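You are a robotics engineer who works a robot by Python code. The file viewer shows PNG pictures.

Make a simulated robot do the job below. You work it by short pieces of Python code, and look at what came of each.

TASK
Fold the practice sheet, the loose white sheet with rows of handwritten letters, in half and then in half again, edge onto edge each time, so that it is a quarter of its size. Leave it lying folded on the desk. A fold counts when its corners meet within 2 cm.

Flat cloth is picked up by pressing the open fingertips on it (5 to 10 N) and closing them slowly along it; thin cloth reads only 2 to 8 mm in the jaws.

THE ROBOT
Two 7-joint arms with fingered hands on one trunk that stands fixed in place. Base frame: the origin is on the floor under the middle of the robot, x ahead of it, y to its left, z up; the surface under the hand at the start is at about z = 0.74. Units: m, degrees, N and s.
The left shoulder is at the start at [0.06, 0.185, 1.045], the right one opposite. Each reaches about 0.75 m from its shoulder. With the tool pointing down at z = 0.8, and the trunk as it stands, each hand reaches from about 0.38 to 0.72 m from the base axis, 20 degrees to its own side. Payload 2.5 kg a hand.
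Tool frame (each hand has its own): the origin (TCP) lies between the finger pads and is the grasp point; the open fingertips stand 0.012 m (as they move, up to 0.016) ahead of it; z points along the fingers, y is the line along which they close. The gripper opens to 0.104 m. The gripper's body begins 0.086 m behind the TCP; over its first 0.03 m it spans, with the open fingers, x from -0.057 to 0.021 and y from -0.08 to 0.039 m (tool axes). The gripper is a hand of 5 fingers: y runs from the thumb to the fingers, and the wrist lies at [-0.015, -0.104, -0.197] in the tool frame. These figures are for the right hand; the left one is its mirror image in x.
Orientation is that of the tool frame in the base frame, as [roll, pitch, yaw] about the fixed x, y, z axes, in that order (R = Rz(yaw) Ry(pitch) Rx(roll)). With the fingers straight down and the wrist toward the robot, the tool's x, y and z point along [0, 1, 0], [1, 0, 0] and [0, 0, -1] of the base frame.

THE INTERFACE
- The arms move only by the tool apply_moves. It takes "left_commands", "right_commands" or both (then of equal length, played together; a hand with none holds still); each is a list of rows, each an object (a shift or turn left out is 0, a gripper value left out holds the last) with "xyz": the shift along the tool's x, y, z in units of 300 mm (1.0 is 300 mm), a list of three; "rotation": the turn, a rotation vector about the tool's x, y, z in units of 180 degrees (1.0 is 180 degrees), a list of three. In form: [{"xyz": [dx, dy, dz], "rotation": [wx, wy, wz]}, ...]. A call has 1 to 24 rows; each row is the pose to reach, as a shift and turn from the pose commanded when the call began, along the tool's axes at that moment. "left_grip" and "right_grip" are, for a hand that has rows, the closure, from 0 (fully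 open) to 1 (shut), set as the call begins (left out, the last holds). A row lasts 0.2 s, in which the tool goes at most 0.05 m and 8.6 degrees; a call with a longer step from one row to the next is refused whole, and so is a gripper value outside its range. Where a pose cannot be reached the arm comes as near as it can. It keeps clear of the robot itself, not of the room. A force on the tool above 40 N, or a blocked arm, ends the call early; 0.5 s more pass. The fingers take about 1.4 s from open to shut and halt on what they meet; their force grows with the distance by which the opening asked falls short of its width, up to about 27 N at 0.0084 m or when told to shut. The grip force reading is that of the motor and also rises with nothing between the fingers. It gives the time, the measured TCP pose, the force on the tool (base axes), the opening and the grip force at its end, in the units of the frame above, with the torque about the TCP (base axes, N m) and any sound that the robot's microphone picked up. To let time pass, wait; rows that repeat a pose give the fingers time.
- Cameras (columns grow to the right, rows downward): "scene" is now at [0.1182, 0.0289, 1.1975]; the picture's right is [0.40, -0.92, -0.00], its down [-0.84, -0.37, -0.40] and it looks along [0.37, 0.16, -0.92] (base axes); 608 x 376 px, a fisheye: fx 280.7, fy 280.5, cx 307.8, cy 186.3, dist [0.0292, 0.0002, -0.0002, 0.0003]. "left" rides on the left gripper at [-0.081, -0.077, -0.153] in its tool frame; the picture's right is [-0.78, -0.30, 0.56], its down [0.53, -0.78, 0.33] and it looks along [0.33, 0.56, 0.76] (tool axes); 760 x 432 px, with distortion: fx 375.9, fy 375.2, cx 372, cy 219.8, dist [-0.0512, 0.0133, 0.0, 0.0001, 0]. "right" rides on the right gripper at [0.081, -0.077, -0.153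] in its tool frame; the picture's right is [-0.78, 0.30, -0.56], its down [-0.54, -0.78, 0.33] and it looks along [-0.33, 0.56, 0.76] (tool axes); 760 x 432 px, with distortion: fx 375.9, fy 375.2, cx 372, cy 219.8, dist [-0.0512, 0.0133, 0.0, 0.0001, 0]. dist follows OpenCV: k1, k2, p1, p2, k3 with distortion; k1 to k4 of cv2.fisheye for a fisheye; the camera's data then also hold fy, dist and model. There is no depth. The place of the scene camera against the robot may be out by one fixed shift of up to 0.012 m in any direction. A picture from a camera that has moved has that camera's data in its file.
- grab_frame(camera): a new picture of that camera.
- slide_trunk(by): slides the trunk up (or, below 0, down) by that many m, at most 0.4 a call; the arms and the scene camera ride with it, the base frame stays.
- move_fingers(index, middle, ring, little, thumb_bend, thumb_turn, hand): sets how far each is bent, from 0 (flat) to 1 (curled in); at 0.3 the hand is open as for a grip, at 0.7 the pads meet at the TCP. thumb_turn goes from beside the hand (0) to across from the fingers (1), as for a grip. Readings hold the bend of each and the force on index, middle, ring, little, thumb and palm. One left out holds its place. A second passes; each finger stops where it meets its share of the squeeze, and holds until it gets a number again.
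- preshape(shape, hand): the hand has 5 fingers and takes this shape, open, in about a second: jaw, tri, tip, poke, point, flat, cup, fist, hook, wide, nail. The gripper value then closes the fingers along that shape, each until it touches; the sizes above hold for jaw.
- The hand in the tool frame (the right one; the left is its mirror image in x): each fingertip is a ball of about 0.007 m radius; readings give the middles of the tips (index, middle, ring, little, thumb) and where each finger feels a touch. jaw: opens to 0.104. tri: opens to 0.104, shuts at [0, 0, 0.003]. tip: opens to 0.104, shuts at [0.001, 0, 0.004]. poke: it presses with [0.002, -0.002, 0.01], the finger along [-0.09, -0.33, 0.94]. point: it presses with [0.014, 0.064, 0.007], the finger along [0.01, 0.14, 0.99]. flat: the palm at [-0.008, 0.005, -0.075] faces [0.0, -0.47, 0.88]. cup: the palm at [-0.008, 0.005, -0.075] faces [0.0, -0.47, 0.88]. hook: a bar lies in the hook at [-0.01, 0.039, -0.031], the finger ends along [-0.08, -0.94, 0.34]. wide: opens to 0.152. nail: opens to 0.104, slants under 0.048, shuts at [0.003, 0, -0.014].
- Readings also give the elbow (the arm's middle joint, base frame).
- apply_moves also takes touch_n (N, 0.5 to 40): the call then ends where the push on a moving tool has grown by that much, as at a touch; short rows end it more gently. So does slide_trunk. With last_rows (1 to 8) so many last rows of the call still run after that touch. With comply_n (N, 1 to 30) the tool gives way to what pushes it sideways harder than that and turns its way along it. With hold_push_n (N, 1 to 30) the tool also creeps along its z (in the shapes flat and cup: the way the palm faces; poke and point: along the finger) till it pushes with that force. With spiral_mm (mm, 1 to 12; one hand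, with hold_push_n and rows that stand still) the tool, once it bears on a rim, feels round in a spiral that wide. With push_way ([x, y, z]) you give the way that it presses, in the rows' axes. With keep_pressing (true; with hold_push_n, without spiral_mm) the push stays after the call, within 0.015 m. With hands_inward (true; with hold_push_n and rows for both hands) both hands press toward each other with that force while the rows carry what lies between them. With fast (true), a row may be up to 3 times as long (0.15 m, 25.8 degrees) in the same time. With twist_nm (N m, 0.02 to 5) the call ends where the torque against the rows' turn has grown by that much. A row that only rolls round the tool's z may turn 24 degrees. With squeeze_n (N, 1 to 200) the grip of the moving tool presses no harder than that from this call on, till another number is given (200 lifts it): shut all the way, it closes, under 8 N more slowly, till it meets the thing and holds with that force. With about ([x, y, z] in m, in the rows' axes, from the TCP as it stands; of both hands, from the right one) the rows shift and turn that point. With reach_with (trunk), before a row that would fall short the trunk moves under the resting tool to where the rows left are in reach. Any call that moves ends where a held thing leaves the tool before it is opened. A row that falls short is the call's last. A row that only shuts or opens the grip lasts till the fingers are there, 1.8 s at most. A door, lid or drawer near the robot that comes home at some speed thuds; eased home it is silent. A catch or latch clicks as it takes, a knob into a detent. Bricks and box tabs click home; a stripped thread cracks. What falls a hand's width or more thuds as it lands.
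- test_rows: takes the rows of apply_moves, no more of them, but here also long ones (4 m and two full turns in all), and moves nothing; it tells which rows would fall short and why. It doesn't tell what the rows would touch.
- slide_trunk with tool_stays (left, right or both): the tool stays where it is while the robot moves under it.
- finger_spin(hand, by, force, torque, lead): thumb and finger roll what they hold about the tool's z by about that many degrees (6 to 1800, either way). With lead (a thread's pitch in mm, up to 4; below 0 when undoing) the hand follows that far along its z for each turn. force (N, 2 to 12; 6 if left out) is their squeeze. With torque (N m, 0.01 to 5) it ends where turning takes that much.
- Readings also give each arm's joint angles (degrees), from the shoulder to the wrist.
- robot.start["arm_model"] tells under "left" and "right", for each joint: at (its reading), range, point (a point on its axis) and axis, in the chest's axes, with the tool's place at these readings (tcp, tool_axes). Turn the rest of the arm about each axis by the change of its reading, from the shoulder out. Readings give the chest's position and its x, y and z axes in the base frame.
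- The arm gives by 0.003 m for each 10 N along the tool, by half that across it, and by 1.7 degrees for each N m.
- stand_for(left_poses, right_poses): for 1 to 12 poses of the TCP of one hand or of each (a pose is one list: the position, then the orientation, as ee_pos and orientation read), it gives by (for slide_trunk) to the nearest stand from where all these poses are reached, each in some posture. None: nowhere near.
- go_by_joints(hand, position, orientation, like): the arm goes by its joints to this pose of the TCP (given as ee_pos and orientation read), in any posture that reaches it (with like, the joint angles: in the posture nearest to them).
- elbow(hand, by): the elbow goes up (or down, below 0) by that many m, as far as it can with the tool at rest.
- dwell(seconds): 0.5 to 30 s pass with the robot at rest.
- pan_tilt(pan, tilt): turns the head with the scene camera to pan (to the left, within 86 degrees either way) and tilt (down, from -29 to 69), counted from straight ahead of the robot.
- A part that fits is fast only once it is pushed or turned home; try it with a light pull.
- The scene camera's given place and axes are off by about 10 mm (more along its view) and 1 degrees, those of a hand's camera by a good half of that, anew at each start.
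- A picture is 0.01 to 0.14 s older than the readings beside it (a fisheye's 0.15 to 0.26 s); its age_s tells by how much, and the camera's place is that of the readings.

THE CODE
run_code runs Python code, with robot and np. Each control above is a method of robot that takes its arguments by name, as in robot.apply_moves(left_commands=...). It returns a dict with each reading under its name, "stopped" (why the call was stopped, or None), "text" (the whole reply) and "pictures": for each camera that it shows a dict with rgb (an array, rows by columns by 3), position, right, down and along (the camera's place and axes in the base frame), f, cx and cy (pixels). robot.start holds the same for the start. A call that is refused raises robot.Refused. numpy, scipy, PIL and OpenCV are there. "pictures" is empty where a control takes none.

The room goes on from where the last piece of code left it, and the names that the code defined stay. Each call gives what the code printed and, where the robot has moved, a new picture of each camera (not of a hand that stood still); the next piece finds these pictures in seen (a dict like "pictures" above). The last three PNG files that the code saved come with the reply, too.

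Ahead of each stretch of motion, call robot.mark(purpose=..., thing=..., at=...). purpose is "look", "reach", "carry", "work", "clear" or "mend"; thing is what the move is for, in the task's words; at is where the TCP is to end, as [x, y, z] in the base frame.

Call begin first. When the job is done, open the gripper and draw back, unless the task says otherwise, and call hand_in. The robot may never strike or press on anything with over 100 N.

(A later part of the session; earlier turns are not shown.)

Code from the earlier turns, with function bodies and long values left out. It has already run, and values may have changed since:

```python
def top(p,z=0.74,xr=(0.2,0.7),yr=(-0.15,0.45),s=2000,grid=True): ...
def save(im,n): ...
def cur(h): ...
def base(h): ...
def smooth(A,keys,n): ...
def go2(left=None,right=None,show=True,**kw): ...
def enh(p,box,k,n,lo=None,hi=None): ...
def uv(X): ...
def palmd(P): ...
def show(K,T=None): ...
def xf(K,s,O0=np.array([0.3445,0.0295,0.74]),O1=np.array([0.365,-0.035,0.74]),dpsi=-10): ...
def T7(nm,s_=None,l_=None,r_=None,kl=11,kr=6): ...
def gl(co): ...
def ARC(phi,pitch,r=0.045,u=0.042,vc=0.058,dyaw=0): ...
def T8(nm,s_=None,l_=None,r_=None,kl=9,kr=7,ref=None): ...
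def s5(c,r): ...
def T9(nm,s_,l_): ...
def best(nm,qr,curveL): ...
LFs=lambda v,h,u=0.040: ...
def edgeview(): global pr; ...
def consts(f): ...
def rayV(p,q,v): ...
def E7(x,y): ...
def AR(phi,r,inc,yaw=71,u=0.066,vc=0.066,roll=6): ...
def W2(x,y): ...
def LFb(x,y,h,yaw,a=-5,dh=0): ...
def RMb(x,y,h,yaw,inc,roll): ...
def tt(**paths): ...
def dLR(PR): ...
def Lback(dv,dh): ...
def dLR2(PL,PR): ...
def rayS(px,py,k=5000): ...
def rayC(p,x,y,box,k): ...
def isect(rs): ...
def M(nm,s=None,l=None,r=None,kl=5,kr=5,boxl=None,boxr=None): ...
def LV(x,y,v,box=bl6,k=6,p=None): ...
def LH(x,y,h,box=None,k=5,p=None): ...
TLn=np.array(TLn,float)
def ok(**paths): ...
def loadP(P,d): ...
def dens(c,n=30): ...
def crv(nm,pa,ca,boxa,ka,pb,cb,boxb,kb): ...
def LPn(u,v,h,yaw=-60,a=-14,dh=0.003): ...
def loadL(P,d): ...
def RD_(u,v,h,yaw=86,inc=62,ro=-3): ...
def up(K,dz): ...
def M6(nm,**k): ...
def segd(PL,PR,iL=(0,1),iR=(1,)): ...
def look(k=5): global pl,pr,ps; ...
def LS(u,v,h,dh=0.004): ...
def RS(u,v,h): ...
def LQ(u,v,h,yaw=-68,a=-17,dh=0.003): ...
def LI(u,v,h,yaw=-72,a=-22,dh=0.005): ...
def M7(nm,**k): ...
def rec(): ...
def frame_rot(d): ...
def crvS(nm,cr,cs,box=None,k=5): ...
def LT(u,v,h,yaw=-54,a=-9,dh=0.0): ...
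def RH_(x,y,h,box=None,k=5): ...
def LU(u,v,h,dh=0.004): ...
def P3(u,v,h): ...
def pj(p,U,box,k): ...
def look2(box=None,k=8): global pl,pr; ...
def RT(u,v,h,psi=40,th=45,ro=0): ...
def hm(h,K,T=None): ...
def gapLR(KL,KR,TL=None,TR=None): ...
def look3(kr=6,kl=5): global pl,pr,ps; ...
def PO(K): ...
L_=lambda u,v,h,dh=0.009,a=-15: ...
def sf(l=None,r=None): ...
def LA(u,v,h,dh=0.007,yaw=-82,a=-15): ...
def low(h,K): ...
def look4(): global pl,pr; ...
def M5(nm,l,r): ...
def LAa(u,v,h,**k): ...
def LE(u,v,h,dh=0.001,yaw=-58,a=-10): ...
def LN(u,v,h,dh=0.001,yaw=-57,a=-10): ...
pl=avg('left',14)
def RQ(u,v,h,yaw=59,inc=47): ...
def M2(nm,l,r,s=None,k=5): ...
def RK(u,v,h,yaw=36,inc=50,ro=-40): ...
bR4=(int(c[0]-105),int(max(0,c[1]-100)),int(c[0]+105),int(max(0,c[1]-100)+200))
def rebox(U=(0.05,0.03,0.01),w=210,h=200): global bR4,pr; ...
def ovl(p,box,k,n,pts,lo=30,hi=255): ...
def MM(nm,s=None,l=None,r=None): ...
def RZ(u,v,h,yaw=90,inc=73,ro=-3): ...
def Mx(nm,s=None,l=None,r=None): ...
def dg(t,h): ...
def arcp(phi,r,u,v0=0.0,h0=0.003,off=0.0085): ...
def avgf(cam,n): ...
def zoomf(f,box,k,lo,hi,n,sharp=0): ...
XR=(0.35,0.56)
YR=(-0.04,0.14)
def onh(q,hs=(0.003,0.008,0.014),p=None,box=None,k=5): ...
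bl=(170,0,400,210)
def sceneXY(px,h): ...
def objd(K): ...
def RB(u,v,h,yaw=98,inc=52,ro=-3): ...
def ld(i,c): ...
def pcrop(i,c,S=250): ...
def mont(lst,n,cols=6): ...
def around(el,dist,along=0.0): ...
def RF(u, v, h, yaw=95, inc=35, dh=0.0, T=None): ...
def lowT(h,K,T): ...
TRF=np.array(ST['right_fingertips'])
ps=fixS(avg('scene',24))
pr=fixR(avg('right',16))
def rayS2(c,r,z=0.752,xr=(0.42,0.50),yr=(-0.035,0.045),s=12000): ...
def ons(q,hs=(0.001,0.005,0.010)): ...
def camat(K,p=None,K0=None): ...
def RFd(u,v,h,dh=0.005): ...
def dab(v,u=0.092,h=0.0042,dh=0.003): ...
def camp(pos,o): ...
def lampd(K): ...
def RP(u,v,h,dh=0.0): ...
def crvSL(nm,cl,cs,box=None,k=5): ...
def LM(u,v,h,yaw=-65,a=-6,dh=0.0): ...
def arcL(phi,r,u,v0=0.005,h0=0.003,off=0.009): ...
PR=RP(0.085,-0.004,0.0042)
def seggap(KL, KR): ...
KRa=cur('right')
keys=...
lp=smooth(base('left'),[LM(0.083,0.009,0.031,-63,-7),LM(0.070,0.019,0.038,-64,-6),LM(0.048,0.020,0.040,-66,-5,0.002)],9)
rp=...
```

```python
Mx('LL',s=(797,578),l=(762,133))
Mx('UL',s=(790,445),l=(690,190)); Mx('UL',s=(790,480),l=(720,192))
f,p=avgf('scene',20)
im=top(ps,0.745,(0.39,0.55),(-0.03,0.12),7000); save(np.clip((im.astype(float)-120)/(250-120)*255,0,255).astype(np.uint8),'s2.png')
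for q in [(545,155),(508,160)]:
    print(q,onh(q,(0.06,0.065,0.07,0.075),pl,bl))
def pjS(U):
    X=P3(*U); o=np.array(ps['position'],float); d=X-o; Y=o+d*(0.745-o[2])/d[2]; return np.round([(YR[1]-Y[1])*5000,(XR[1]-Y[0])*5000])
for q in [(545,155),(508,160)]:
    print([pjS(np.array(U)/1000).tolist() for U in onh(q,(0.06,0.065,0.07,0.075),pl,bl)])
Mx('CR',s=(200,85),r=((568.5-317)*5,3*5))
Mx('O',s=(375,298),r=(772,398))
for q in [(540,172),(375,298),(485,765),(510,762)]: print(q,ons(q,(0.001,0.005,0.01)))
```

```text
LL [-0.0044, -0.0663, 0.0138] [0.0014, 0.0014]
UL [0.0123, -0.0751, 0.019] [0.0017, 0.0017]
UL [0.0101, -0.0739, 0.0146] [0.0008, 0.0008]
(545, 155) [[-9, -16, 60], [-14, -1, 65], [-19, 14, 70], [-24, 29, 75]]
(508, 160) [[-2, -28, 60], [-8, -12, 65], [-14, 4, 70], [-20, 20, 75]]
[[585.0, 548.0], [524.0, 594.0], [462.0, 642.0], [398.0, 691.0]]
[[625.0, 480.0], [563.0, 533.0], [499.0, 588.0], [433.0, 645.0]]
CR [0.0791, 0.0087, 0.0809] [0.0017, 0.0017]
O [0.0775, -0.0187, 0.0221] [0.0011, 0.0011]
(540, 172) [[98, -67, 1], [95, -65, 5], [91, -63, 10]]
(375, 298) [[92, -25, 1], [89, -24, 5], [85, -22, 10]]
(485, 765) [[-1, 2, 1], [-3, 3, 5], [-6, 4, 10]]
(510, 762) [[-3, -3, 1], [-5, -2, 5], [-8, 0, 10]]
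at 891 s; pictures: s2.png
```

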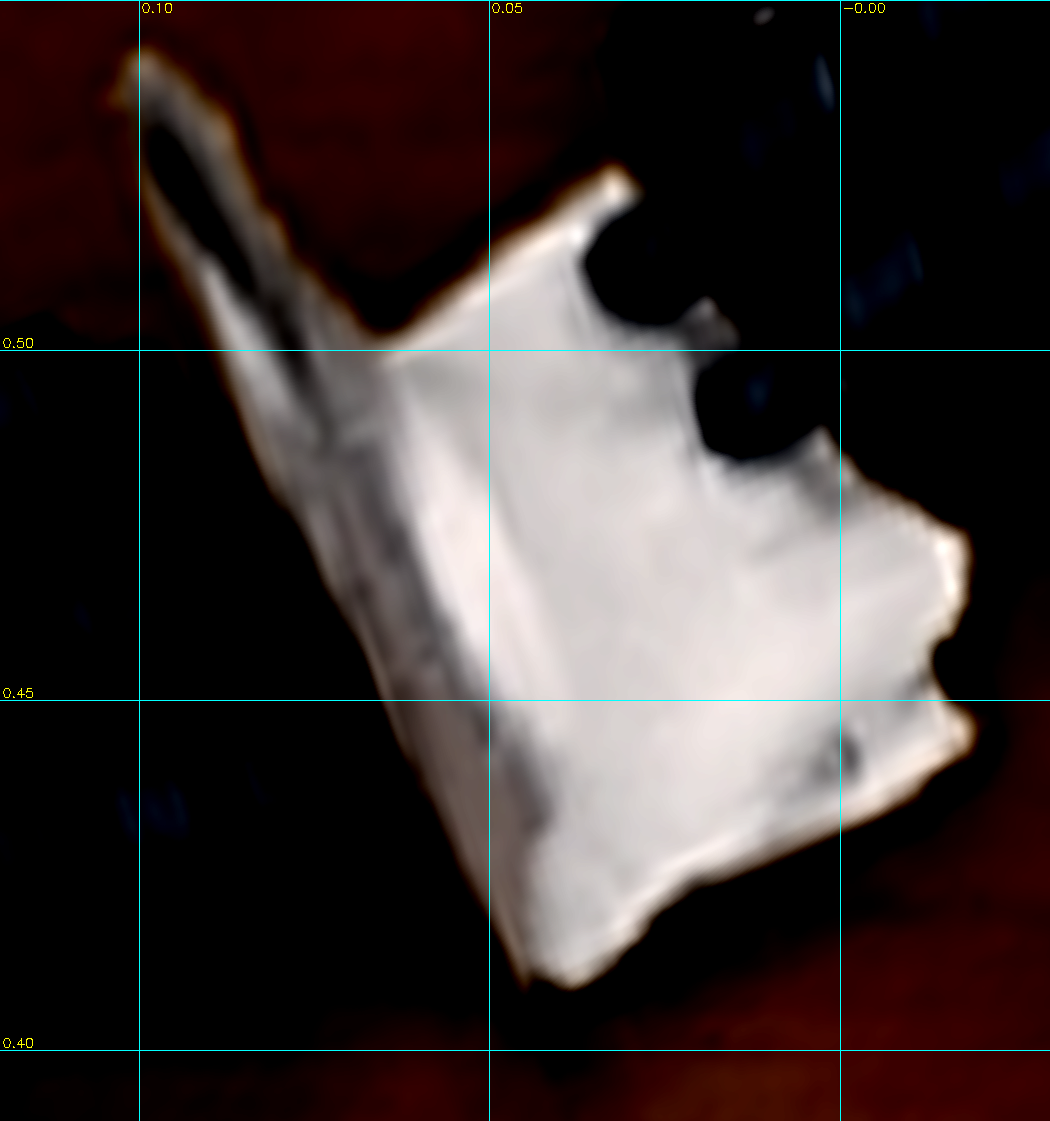

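```python
Mx('O',l=(667,920),r=(772,398))
print(onh((772,398),(0.002,0.006,0.01,0.015,0.02)))
for q in [(667,920),(720,830),(800,700),(880,520),(950,378),(985,400)]: print(q,onh(q,(0.002,0.006,0.01,0.015,0.02),pl,bl))
for q in [(480,762),(420,640),(360,515),(290,405)]: print(q,ons(q,(0.005,0.01,0.02,0.03)))
enh(pl,(250,40,380,200),8,'l2.png',30,200)
```

```text
O [0.0927, -0.0026, 0.0141] [0.0003, 0.0003]
[[112, 20, 2], [105, 12, 6], [99, 5, 10], [91, -5, 15], [83, -14, 20]]
(667, 920) [[112, -24, 2], [106, -17, 6], [99, -10, 10], [92, -2, 15], [84, 7, 20]]
(720, 830) [[88, -20, 2], [82, -13, 6], [77, -6, 10], [71, 2, 15], [64, 11, 20]]
(800, 700) [[57, -14, 2], [53, -7, 6], [48, 0, 10], [43, 8, 15], [37, 16, 20]]
(880, 520) [[25, -14, 2], [22, -7, 6], [19, 0, 10], [14, 8, 15], [10, 16, 20]]
(950, 378) [[2, -12, 2], [0, -6, 6], [-3, 1, 10], [-6, 9, 15], [-10, 17, 20]]
(985, 400) [[0, -2, 2], [-3, 4, 6], [-5, 10, 10], [-8, 18, 15], [-12, 26, 20]]
(480, 762) [[-2, 3, 5], [-5, 5, 10], [-10, 8, 20], [-16, 10, 30]]
(420, 640) [[25, 2, 5], [22, 3, 10], [16, 6, 20], [10, 9, 30]]
(360, 515) [[53, 0, 5], [49, 1, 10], [43, 4, 20], [36, 7, 30]]
(290, 405) [[79, 1, 5], [75, 3, 10], [68, 6, 20], [60, 8, 30]]
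at 891 s; pictures: l2.png
```

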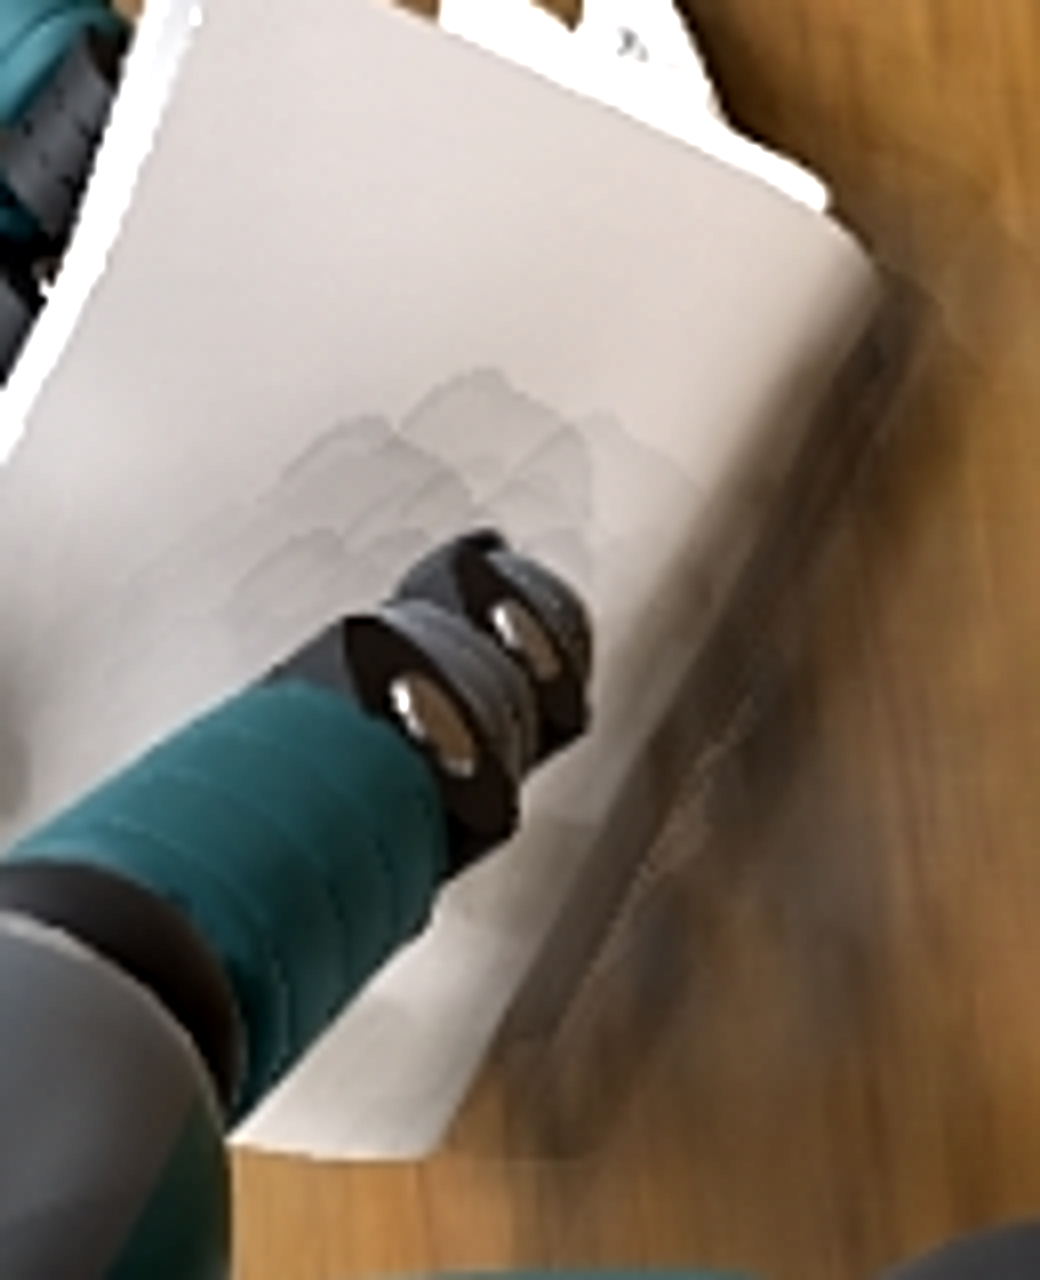

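```python
keys=[LM(0.072,0.021,0.045,-64,-6,-0.001),LM(0.080,0.006,0.047,-63,-6,-0.002),LM(0.082,-0.013,0.039,-63,-7,-0.004),LM(0.0835,-0.023,0.026,-63,-8,-0.006),LM(0.084,-0.026,0.014,-63,-8,-0.007)]
lp=smooth(base('left'),keys,16)
KRa=cur('right')
for K in lp[::3]+[lp[-1]]: print(np.round(uv(np.array([K[0]+K[1]@t for t in TLn[:4]]))*1000).astype(int).tolist(),seggap(K,KRa))
print(np.min([palmd(K) for K in lp],0),min(lowT('left',K,TLn) for K in lp))
ok(left=lp)
robot.mark(purpose='work',thing='practice sheet: close the second fold',at=list(lp[-1][0]))
go2(left=lp)
look3(kr=5)
```

```text
[[27, 31, 39], [51, 22, 41], [69, 26, 56], [83, 46, 79]] [np.float64(94.2), np.float64(81.6), np.float64(89.6)]
[[39, 34, 43], [63, 26, 43], [82, 31, 57], [97, 50, 80]] [np.float64(95.8), np.float64(85.0), np.float64(92.7)]
[[53, 19, 48], [78, 11, 47], [97, 16, 60], [114, 36, 82]] [np.float64(81.8), np.float64(71.1), np.float64(82.5)]
[[57, -4, 44], [82, -11, 40], [102, -6, 52], [120, 13, 73]] [np.float64(59.4), np.float64(48.1), np.float64(60.8)]
[[59, -15, 35], [83, -22, 29], [104, -17, 39], [124, 2, 59]] [np.float64(45.4), np.float64(33.2), np.float64(45.6)]
[[60, -19, 21], [84, -26, 14], [105, -21, 23], [126, -2, 42]] [np.float64(36.1), np.float64(23.9), np.float64(35.2)]
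[[60, -19, 21], [84, -26, 14], [105, -21, 23], [126, -2, 42]] [np.float64(36.1), np.float64(23.9), np.float64(35.2)]
[0.066 0.051] 0.06
stopped: None t 894.6 chest [0.0043, 0.0013, 1.0544]
left [0.4402, 0.1487, 0.7482] [-172.6, -6.0, 26.8] F [-0.5, 0.5, -0.2] w 0.1681 g 0.1 ff [0.0, 0.1, 0.1, 0.1, 0.0, 0.0] q [-63.2, 141.1, 30.1, 106.1, 106.2, -15.0, -17.0]
R [[0.0846, -0.062, 0.0066]] L [[0.0596, -0.0227, 0.0226], [0.0836, -0.0281, 0.0139]]
at 895 s; pictures: scene, left, r.png, s.png, l.png
```

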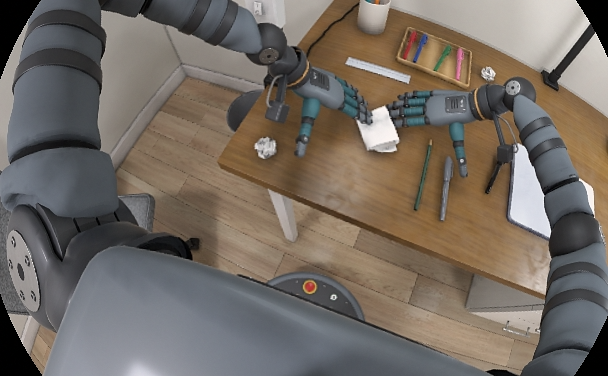

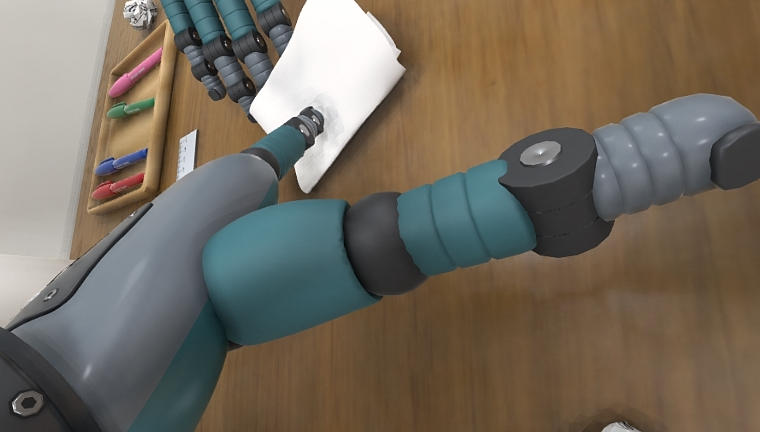

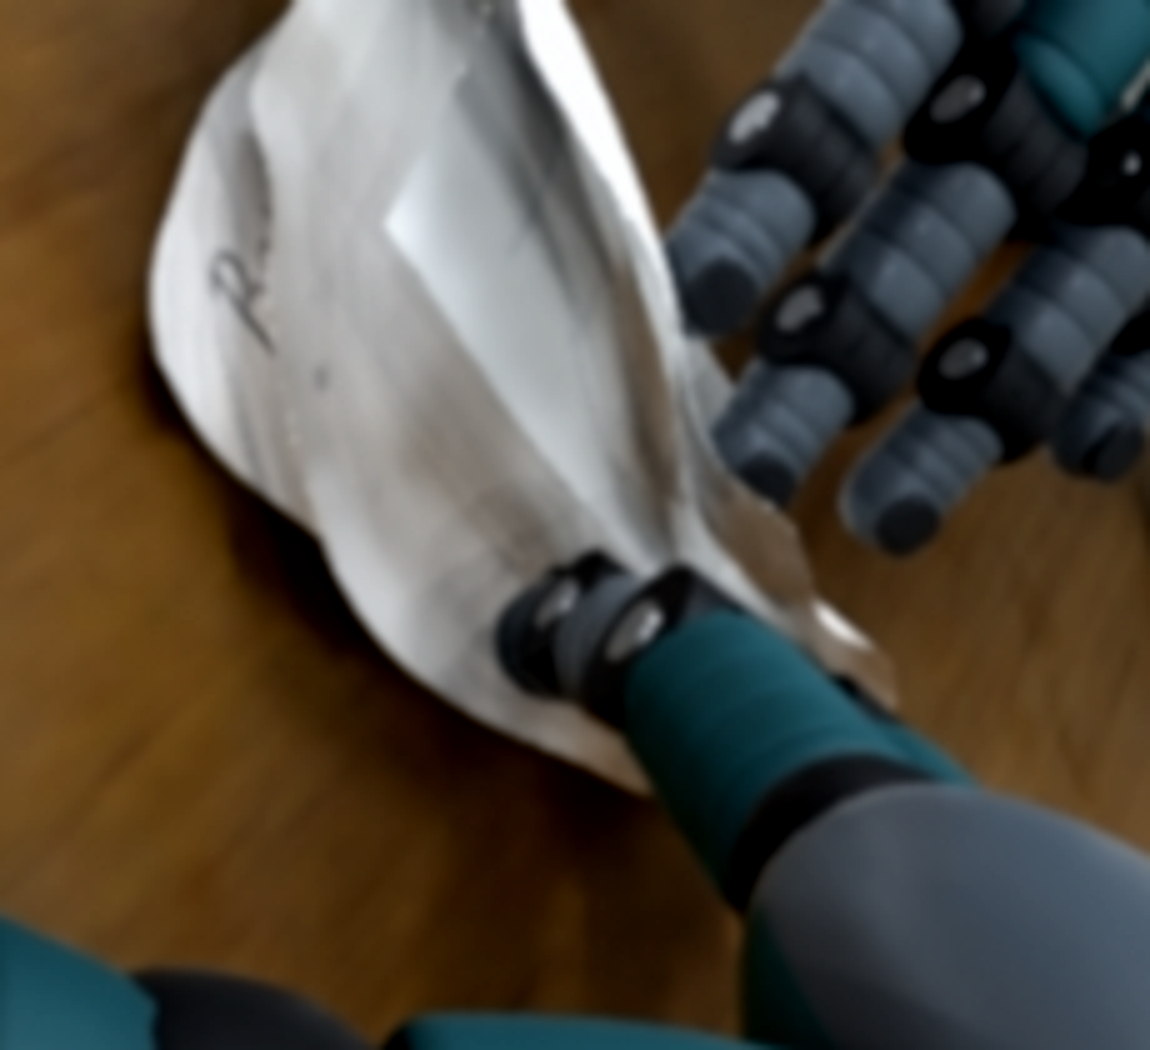

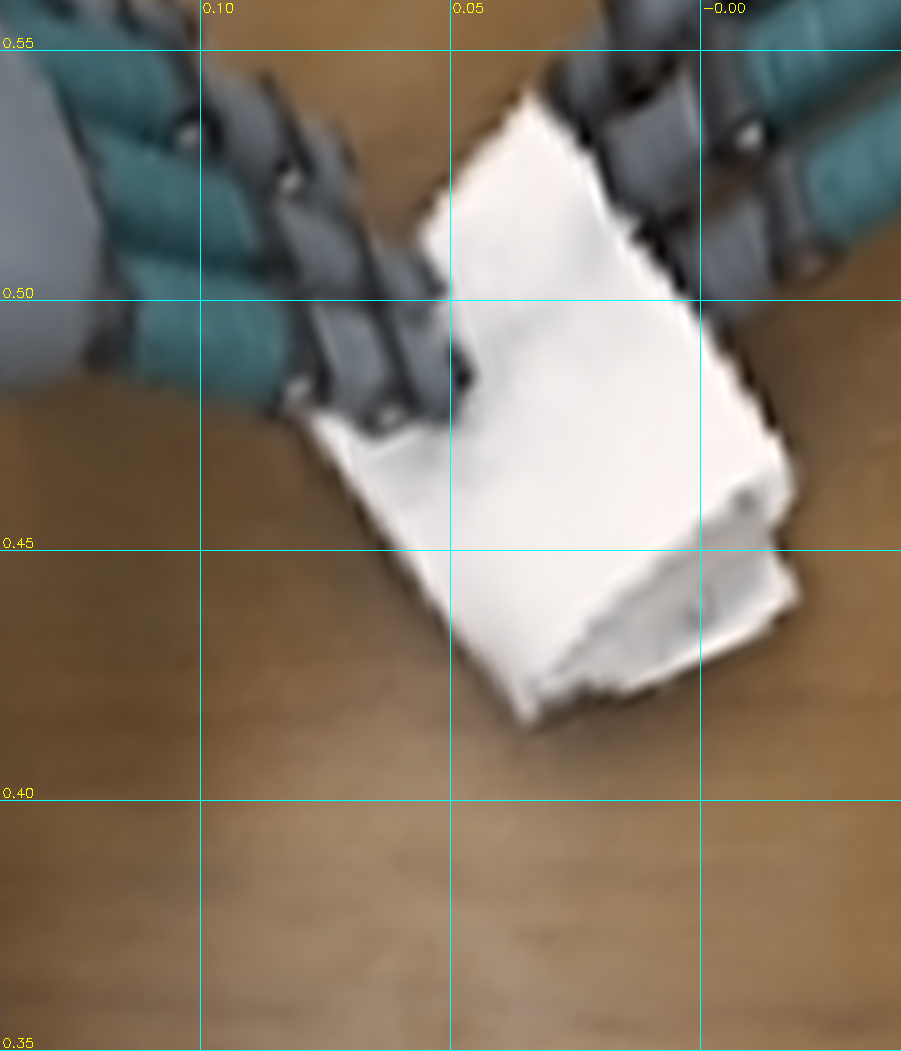

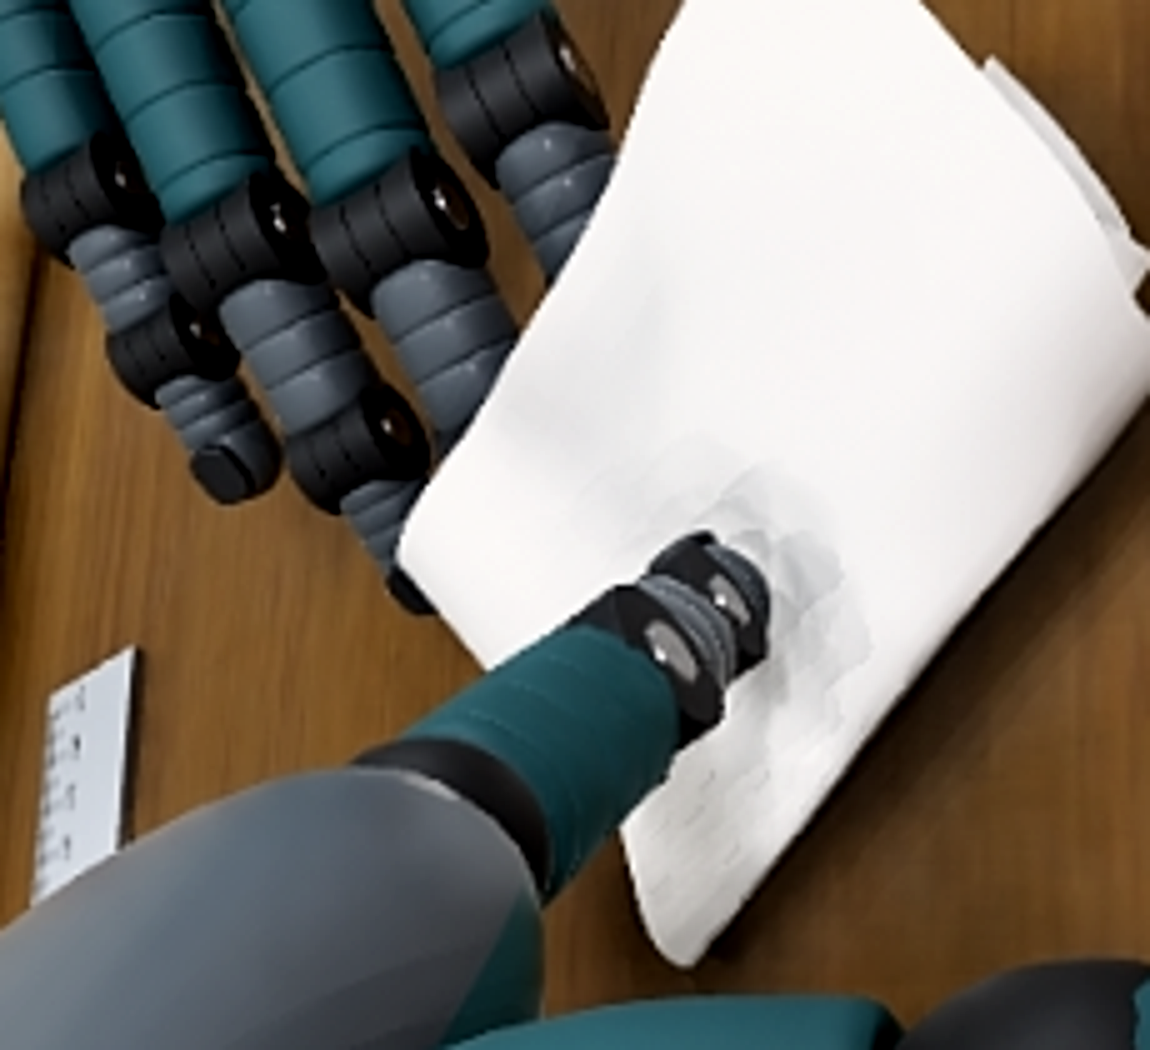

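```python
for q in [(690,968),(760,885),(850,765),(970,605),(1080,475),(1150,385)]: print(q,onh(q,(0.002,0.005,0.008,0.012),pl,bl))
for q in [(528,722),(480,665),(420,575),(350,480),(310,425)]: print(q,ons(q,(0.002,0.005,0.008,0.012)))
Mx('CR',s=(530,93),l=(397,555))
Mx('UR',s=(795,490),r=(385,222))
Mx('LL',s=(800,597),l=(992,58))
print(onh((385,222),(0.015,0.02,0.025,0.03)))
enh(pl,(280,0,420,110),8,'l2.png',100,256)
enh(pr,(330,0,470,130),8,'r2.png',60,256)
```

```text
(690, 968) [[98, -5, 2], [95, -2, 5], [93, 0, 8], [90, 4, 12]]
(760, 885) [[83, -7, 2], [81, -4, 5], [79, -1, 8], [77, 3, 12]]
(850, 765) [[64, -10, 2], [63, -7, 5], [61, -4, 8], [59, -1, 12]]
(970, 605) [[40, -15, 2], [39, -12, 5], [38, -9, 8], [37, -5, 12]]
(1080, 475) [[21, -17, 2], [20, -14, 5], [19, -11, 8], [19, -7, 12]]
(1150, 385) [[9, -19, 2], [8, -16, 5], [8, -13, 8], [7, -9, 12]]
(528, 722) [[2, -10, 2], [0, -9, 5], [-1, -8, 8], [-4, -7, 12]]
(480, 665) [[17, -7, 2], [15, -6, 5], [13, -5, 8], [11, -4, 12]]
(420, 575) [[38, -5, 2], [37, -5, 5], [35, -4, 8], [32, -2, 12]]
(350, 480) [[62, -3, 2], [60, -2, 5], [58, -1, 8], [55, 0, 12]]
(310, 425) [[76, -1, 2], [73, 0, 5], [71, 1, 8], [68, 2, 12]]
CR [0.0889, -0.0585, 0.0346] [0.0023, 0.0023]
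UR [-0.0004, -0.0667, 0.0306] [0.0004, 0.0004]
LL [-0.0023, -0.0698, 0.0064] [0.003, 0.003]
[[14, -43, 15], [10, -50, 20], [5, -58, 25], [1, -66, 30]]
at 895 s; pictures: l2.png, r2.png
```

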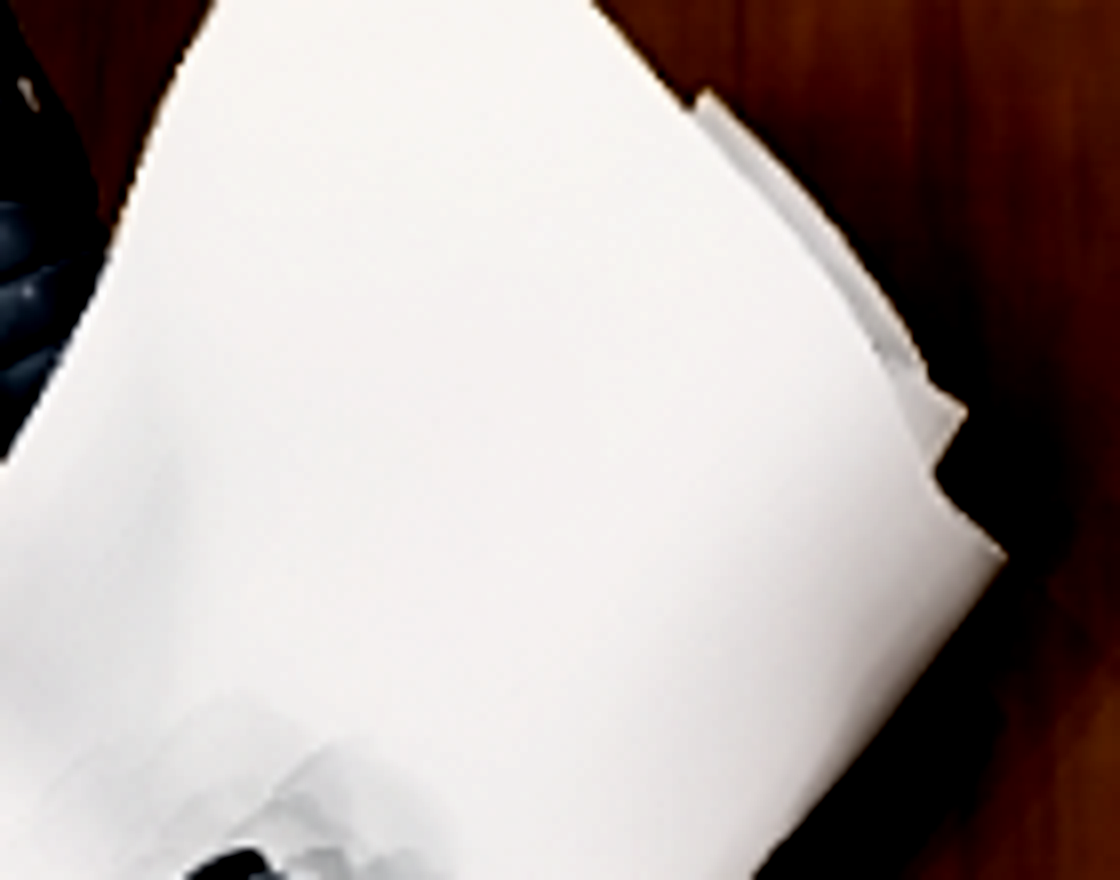

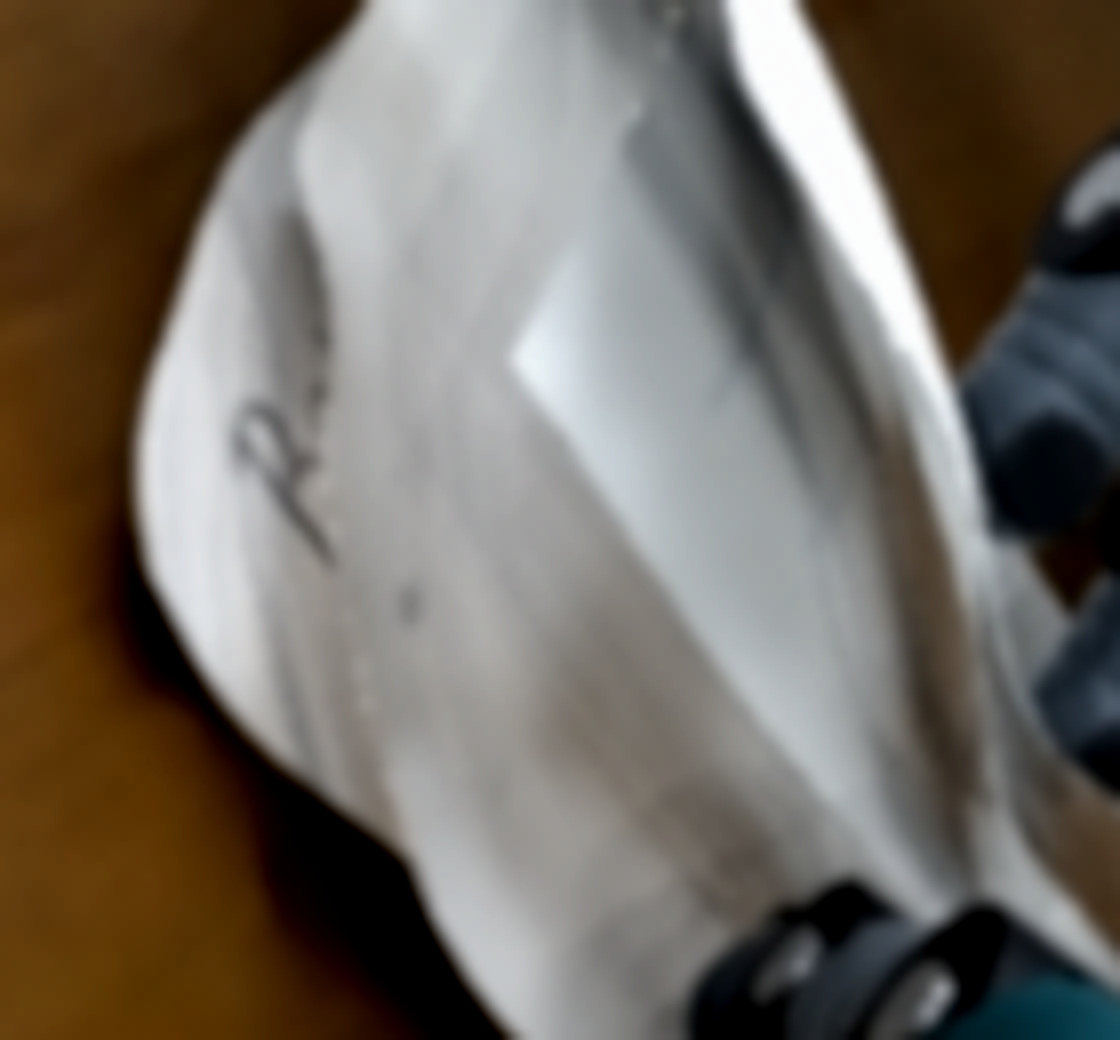

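```python
LB=lambda u,v,h,dh=-0.007,yaw=-63,a=-8: LM(u,v,h,yaw,a,dh)
lp=[LB(0.084,-0.0255,0.0125),LB(0.084,-0.025,0.011),LB(0.084,-0.0245,0.0095),LB(0.084,-0.024,0.008),LB(0.084,-0.0235,0.007),LB(0.084,-0.0235,0.006)]
lp+= [lp[-1]]*4
rp=[RP(0.083,-0.064,0.0075),RP(0.083,-0.066,0.009),RP(0.0825,-0.070,0.0095),RP(0.082,-0.075,0.010),RP(0.081,-0.081,0.010),RP(0.080,-0.087,0.011),RP(0.078,-0.094,0.013),RP(0.074,-0.100,0.018),RP(0.068,-0.103,0.026),RP(0.062,-0.102,0.034)]
print(min(lowT('right',K,TRF) for K in rp),objd(rp[-1]),objd(rp[6]))
print([np.round(K[0]+K[1]@t,3).tolist() for K in (rp[6],) for t in TRF])
ok(left=lp,right=rp)
go2(left=lp,right=rp)
rebox((0.03,-0.05,0.015),w=230,h=210)
look3(kr=5)
```

```text
0.042 {'eraser': 0.094, 'ball2': 0.214, 'tray1': 0.151, 'tray2': 0.118, 'tray3': 0.12} {'eraser': 0.083, 'ball2': 0.201, 'tray1': 0.132, 'tray2': 0.104, 'tray3': 0.106}
[[0.505, -0.017, 0.753], [0.525, -0.002, 0.753], [0.547, -0.006, 0.762], [0.567, -0.021, 0.782], [0.434, -0.178, 0.799]]
stopped: None t 897.3 chest [0.0044, 0.0009, 1.0544]
left [0.4387, 0.1514, 0.741] [-172.8, -6.1, 26.9] F [0.7, -0.4, 1.4] w 0.1681 g 0.0 ff [0.1, 0.0, 0.0, 0.1, 0.1, 0.0] q [-64.2, 141.4, 29.3, 105.9, 105.2, -13.4, -16.4]
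right [0.5336, -0.1226, 0.7572] [-176.8, 14.0, -165.1] F [0.2, 1.1, -0.1] w 0.1663 g 0.1 ff [0.0, 0.0, 0.1, 0.0, 0.0, 0.0] q [65.0, 31.4, -62.1, 61.4, -83.0, 74.3, 91.1]
(289, 0, 519, 210)
R [[0.0592, -0.1014, 0.0329]] L [[0.0598, -0.0196, 0.0157], [0.0839, -0.0261, 0.008]]
at 897 s; pictures: scene, right, left, r.png, s.png, l.png
```

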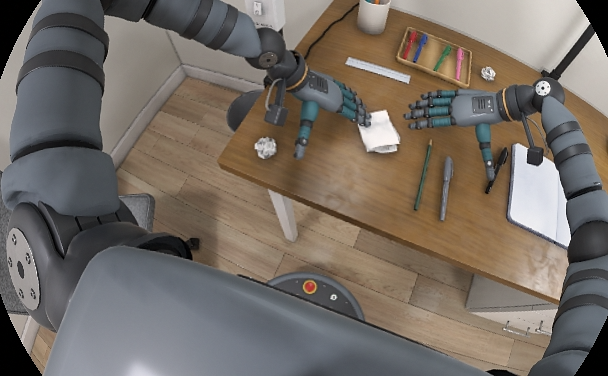

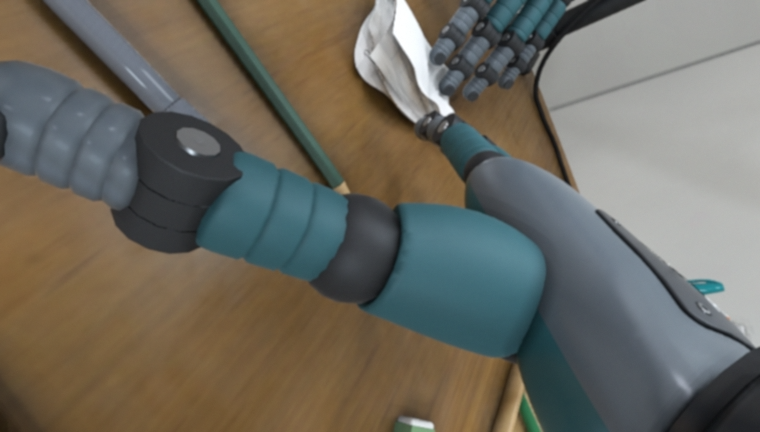

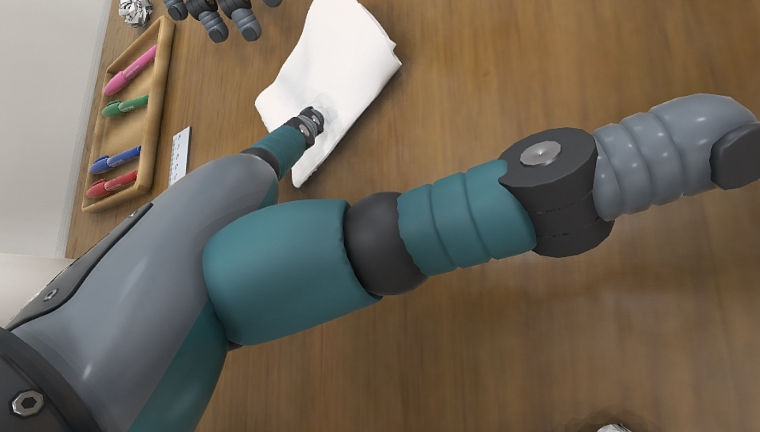

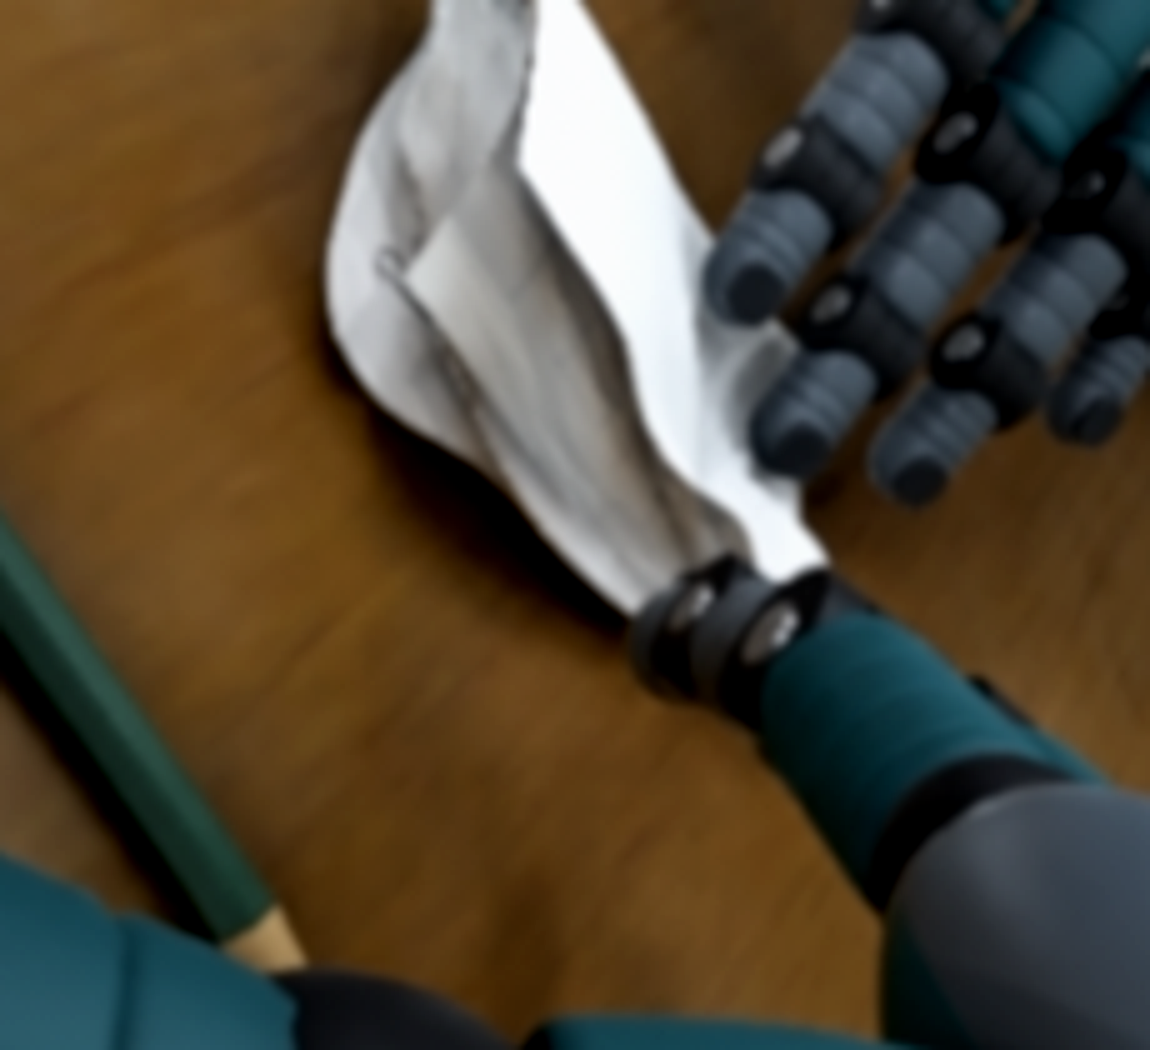

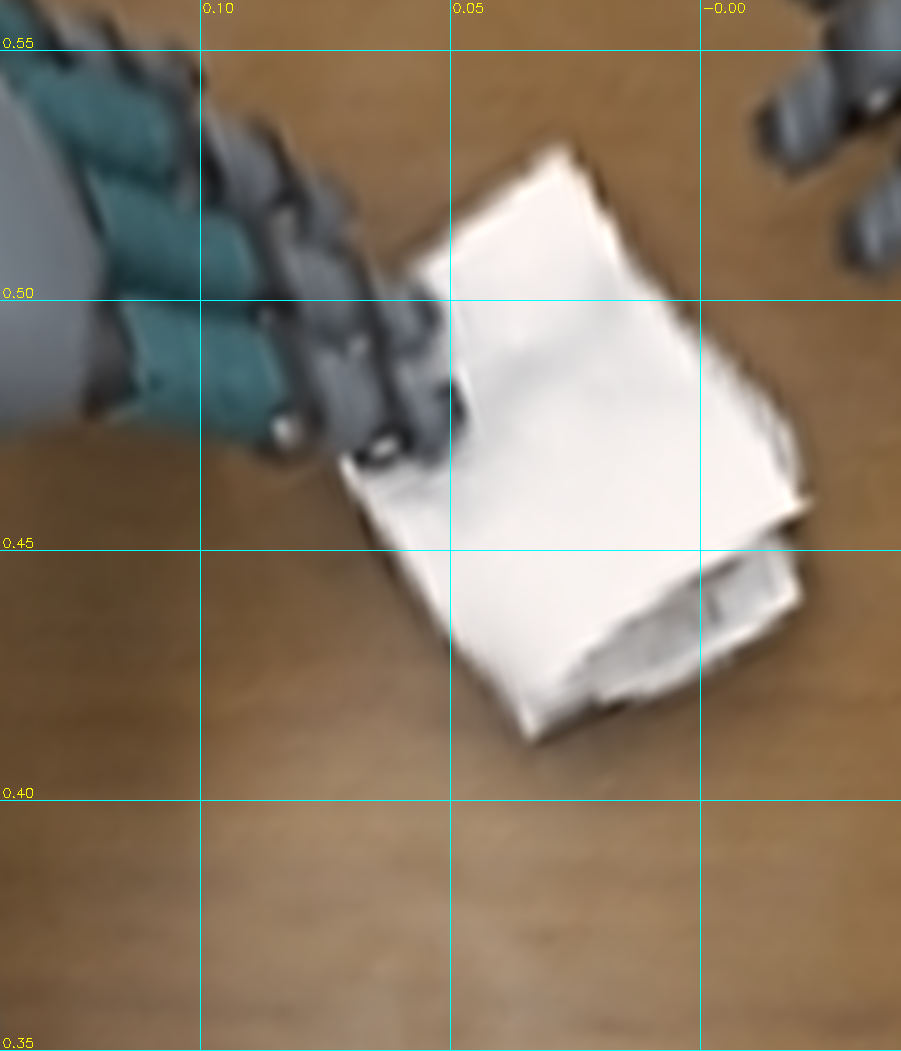

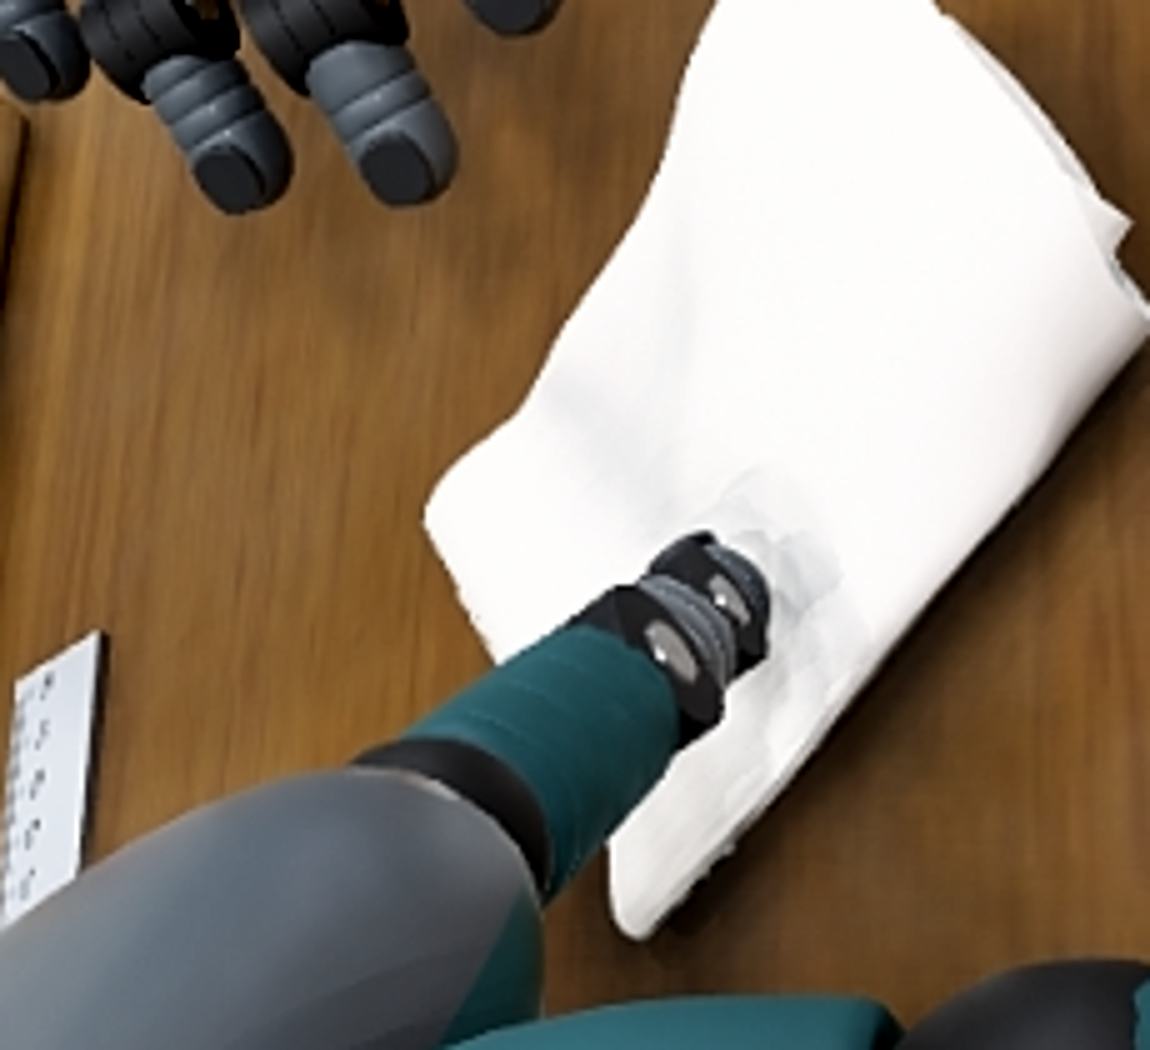

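```python
for s_ in [(810,503),(780,515),(750,535)]:
    Mx('UR'+str(s_),s=s_,r=(405,275)); Mx('LR'+str(s_),s=s_,r=(520,165))
Mx('CR',s=(562,147),l=(425,520))
crvS('LL',[(330,250),(335,330),(370,400),(420,440)],[(700,665),(760,625),(802,598),(790,565),(775,540)],bR4,5)
crvS('UL',[(440,330),(470,410),(495,470),(540,540),(600,595)],[(805,500),(800,470),(790,435),(760,390),(720,345),(680,310)],bR4,5)
im=top(ps,0.745,(0.40,0.50),(-0.04,0.06),10000,grid=False); save(np.clip((im.astype(float)-100)/(255-100)*255,0,255).astype(np.uint8),'s2.png')
enh(pr,(345,0,445,130),9,'r2.png',60,256)
```

```text
UR(810, 503) [-0.0015, -0.0714, 0.0211] [0.0024, 0.0024]
LR(810, 503) [-0.0057, -0.0659, 0.0362] [0.0017, 0.0017]
UR(780, 515) [0.0013, -0.0668, 0.0176] [0.0025, 0.0025]
LR(780, 515) [-0.0031, -0.0613, 0.0332] [0.0017, 0.0017]
UR(750, 535) [0.0038, -0.0617, 0.0135] [0.002, 0.002]
LR(750, 535) [-0.0008, -0.0563, 0.0296] [0.0023, 0.0023]
CR [0.0855, -0.0637, 0.0236] [0.0022, 0.0022]
LL [[-0.0082, -0.0657, 0.0108, 0.0], [-0.0012, -0.0693, 0.0054, 0.0], [0.0086, -0.071, 0.0023, 0.0], [0.0133, -0.0723, 0.0024, 0.0035]]
UL [[0.004, -0.0728, 0.0188, 0.0], [0.0132, -0.0765, 0.0162, 0.0], [0.0212, -0.0786, 0.0137, 0.0], [0.034, -0.079, 0.0105, 0.0], [0.0493, -0.0764, 0.0081, 0.0]]
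at 897 s; pictures: s2.png, r2.png
```

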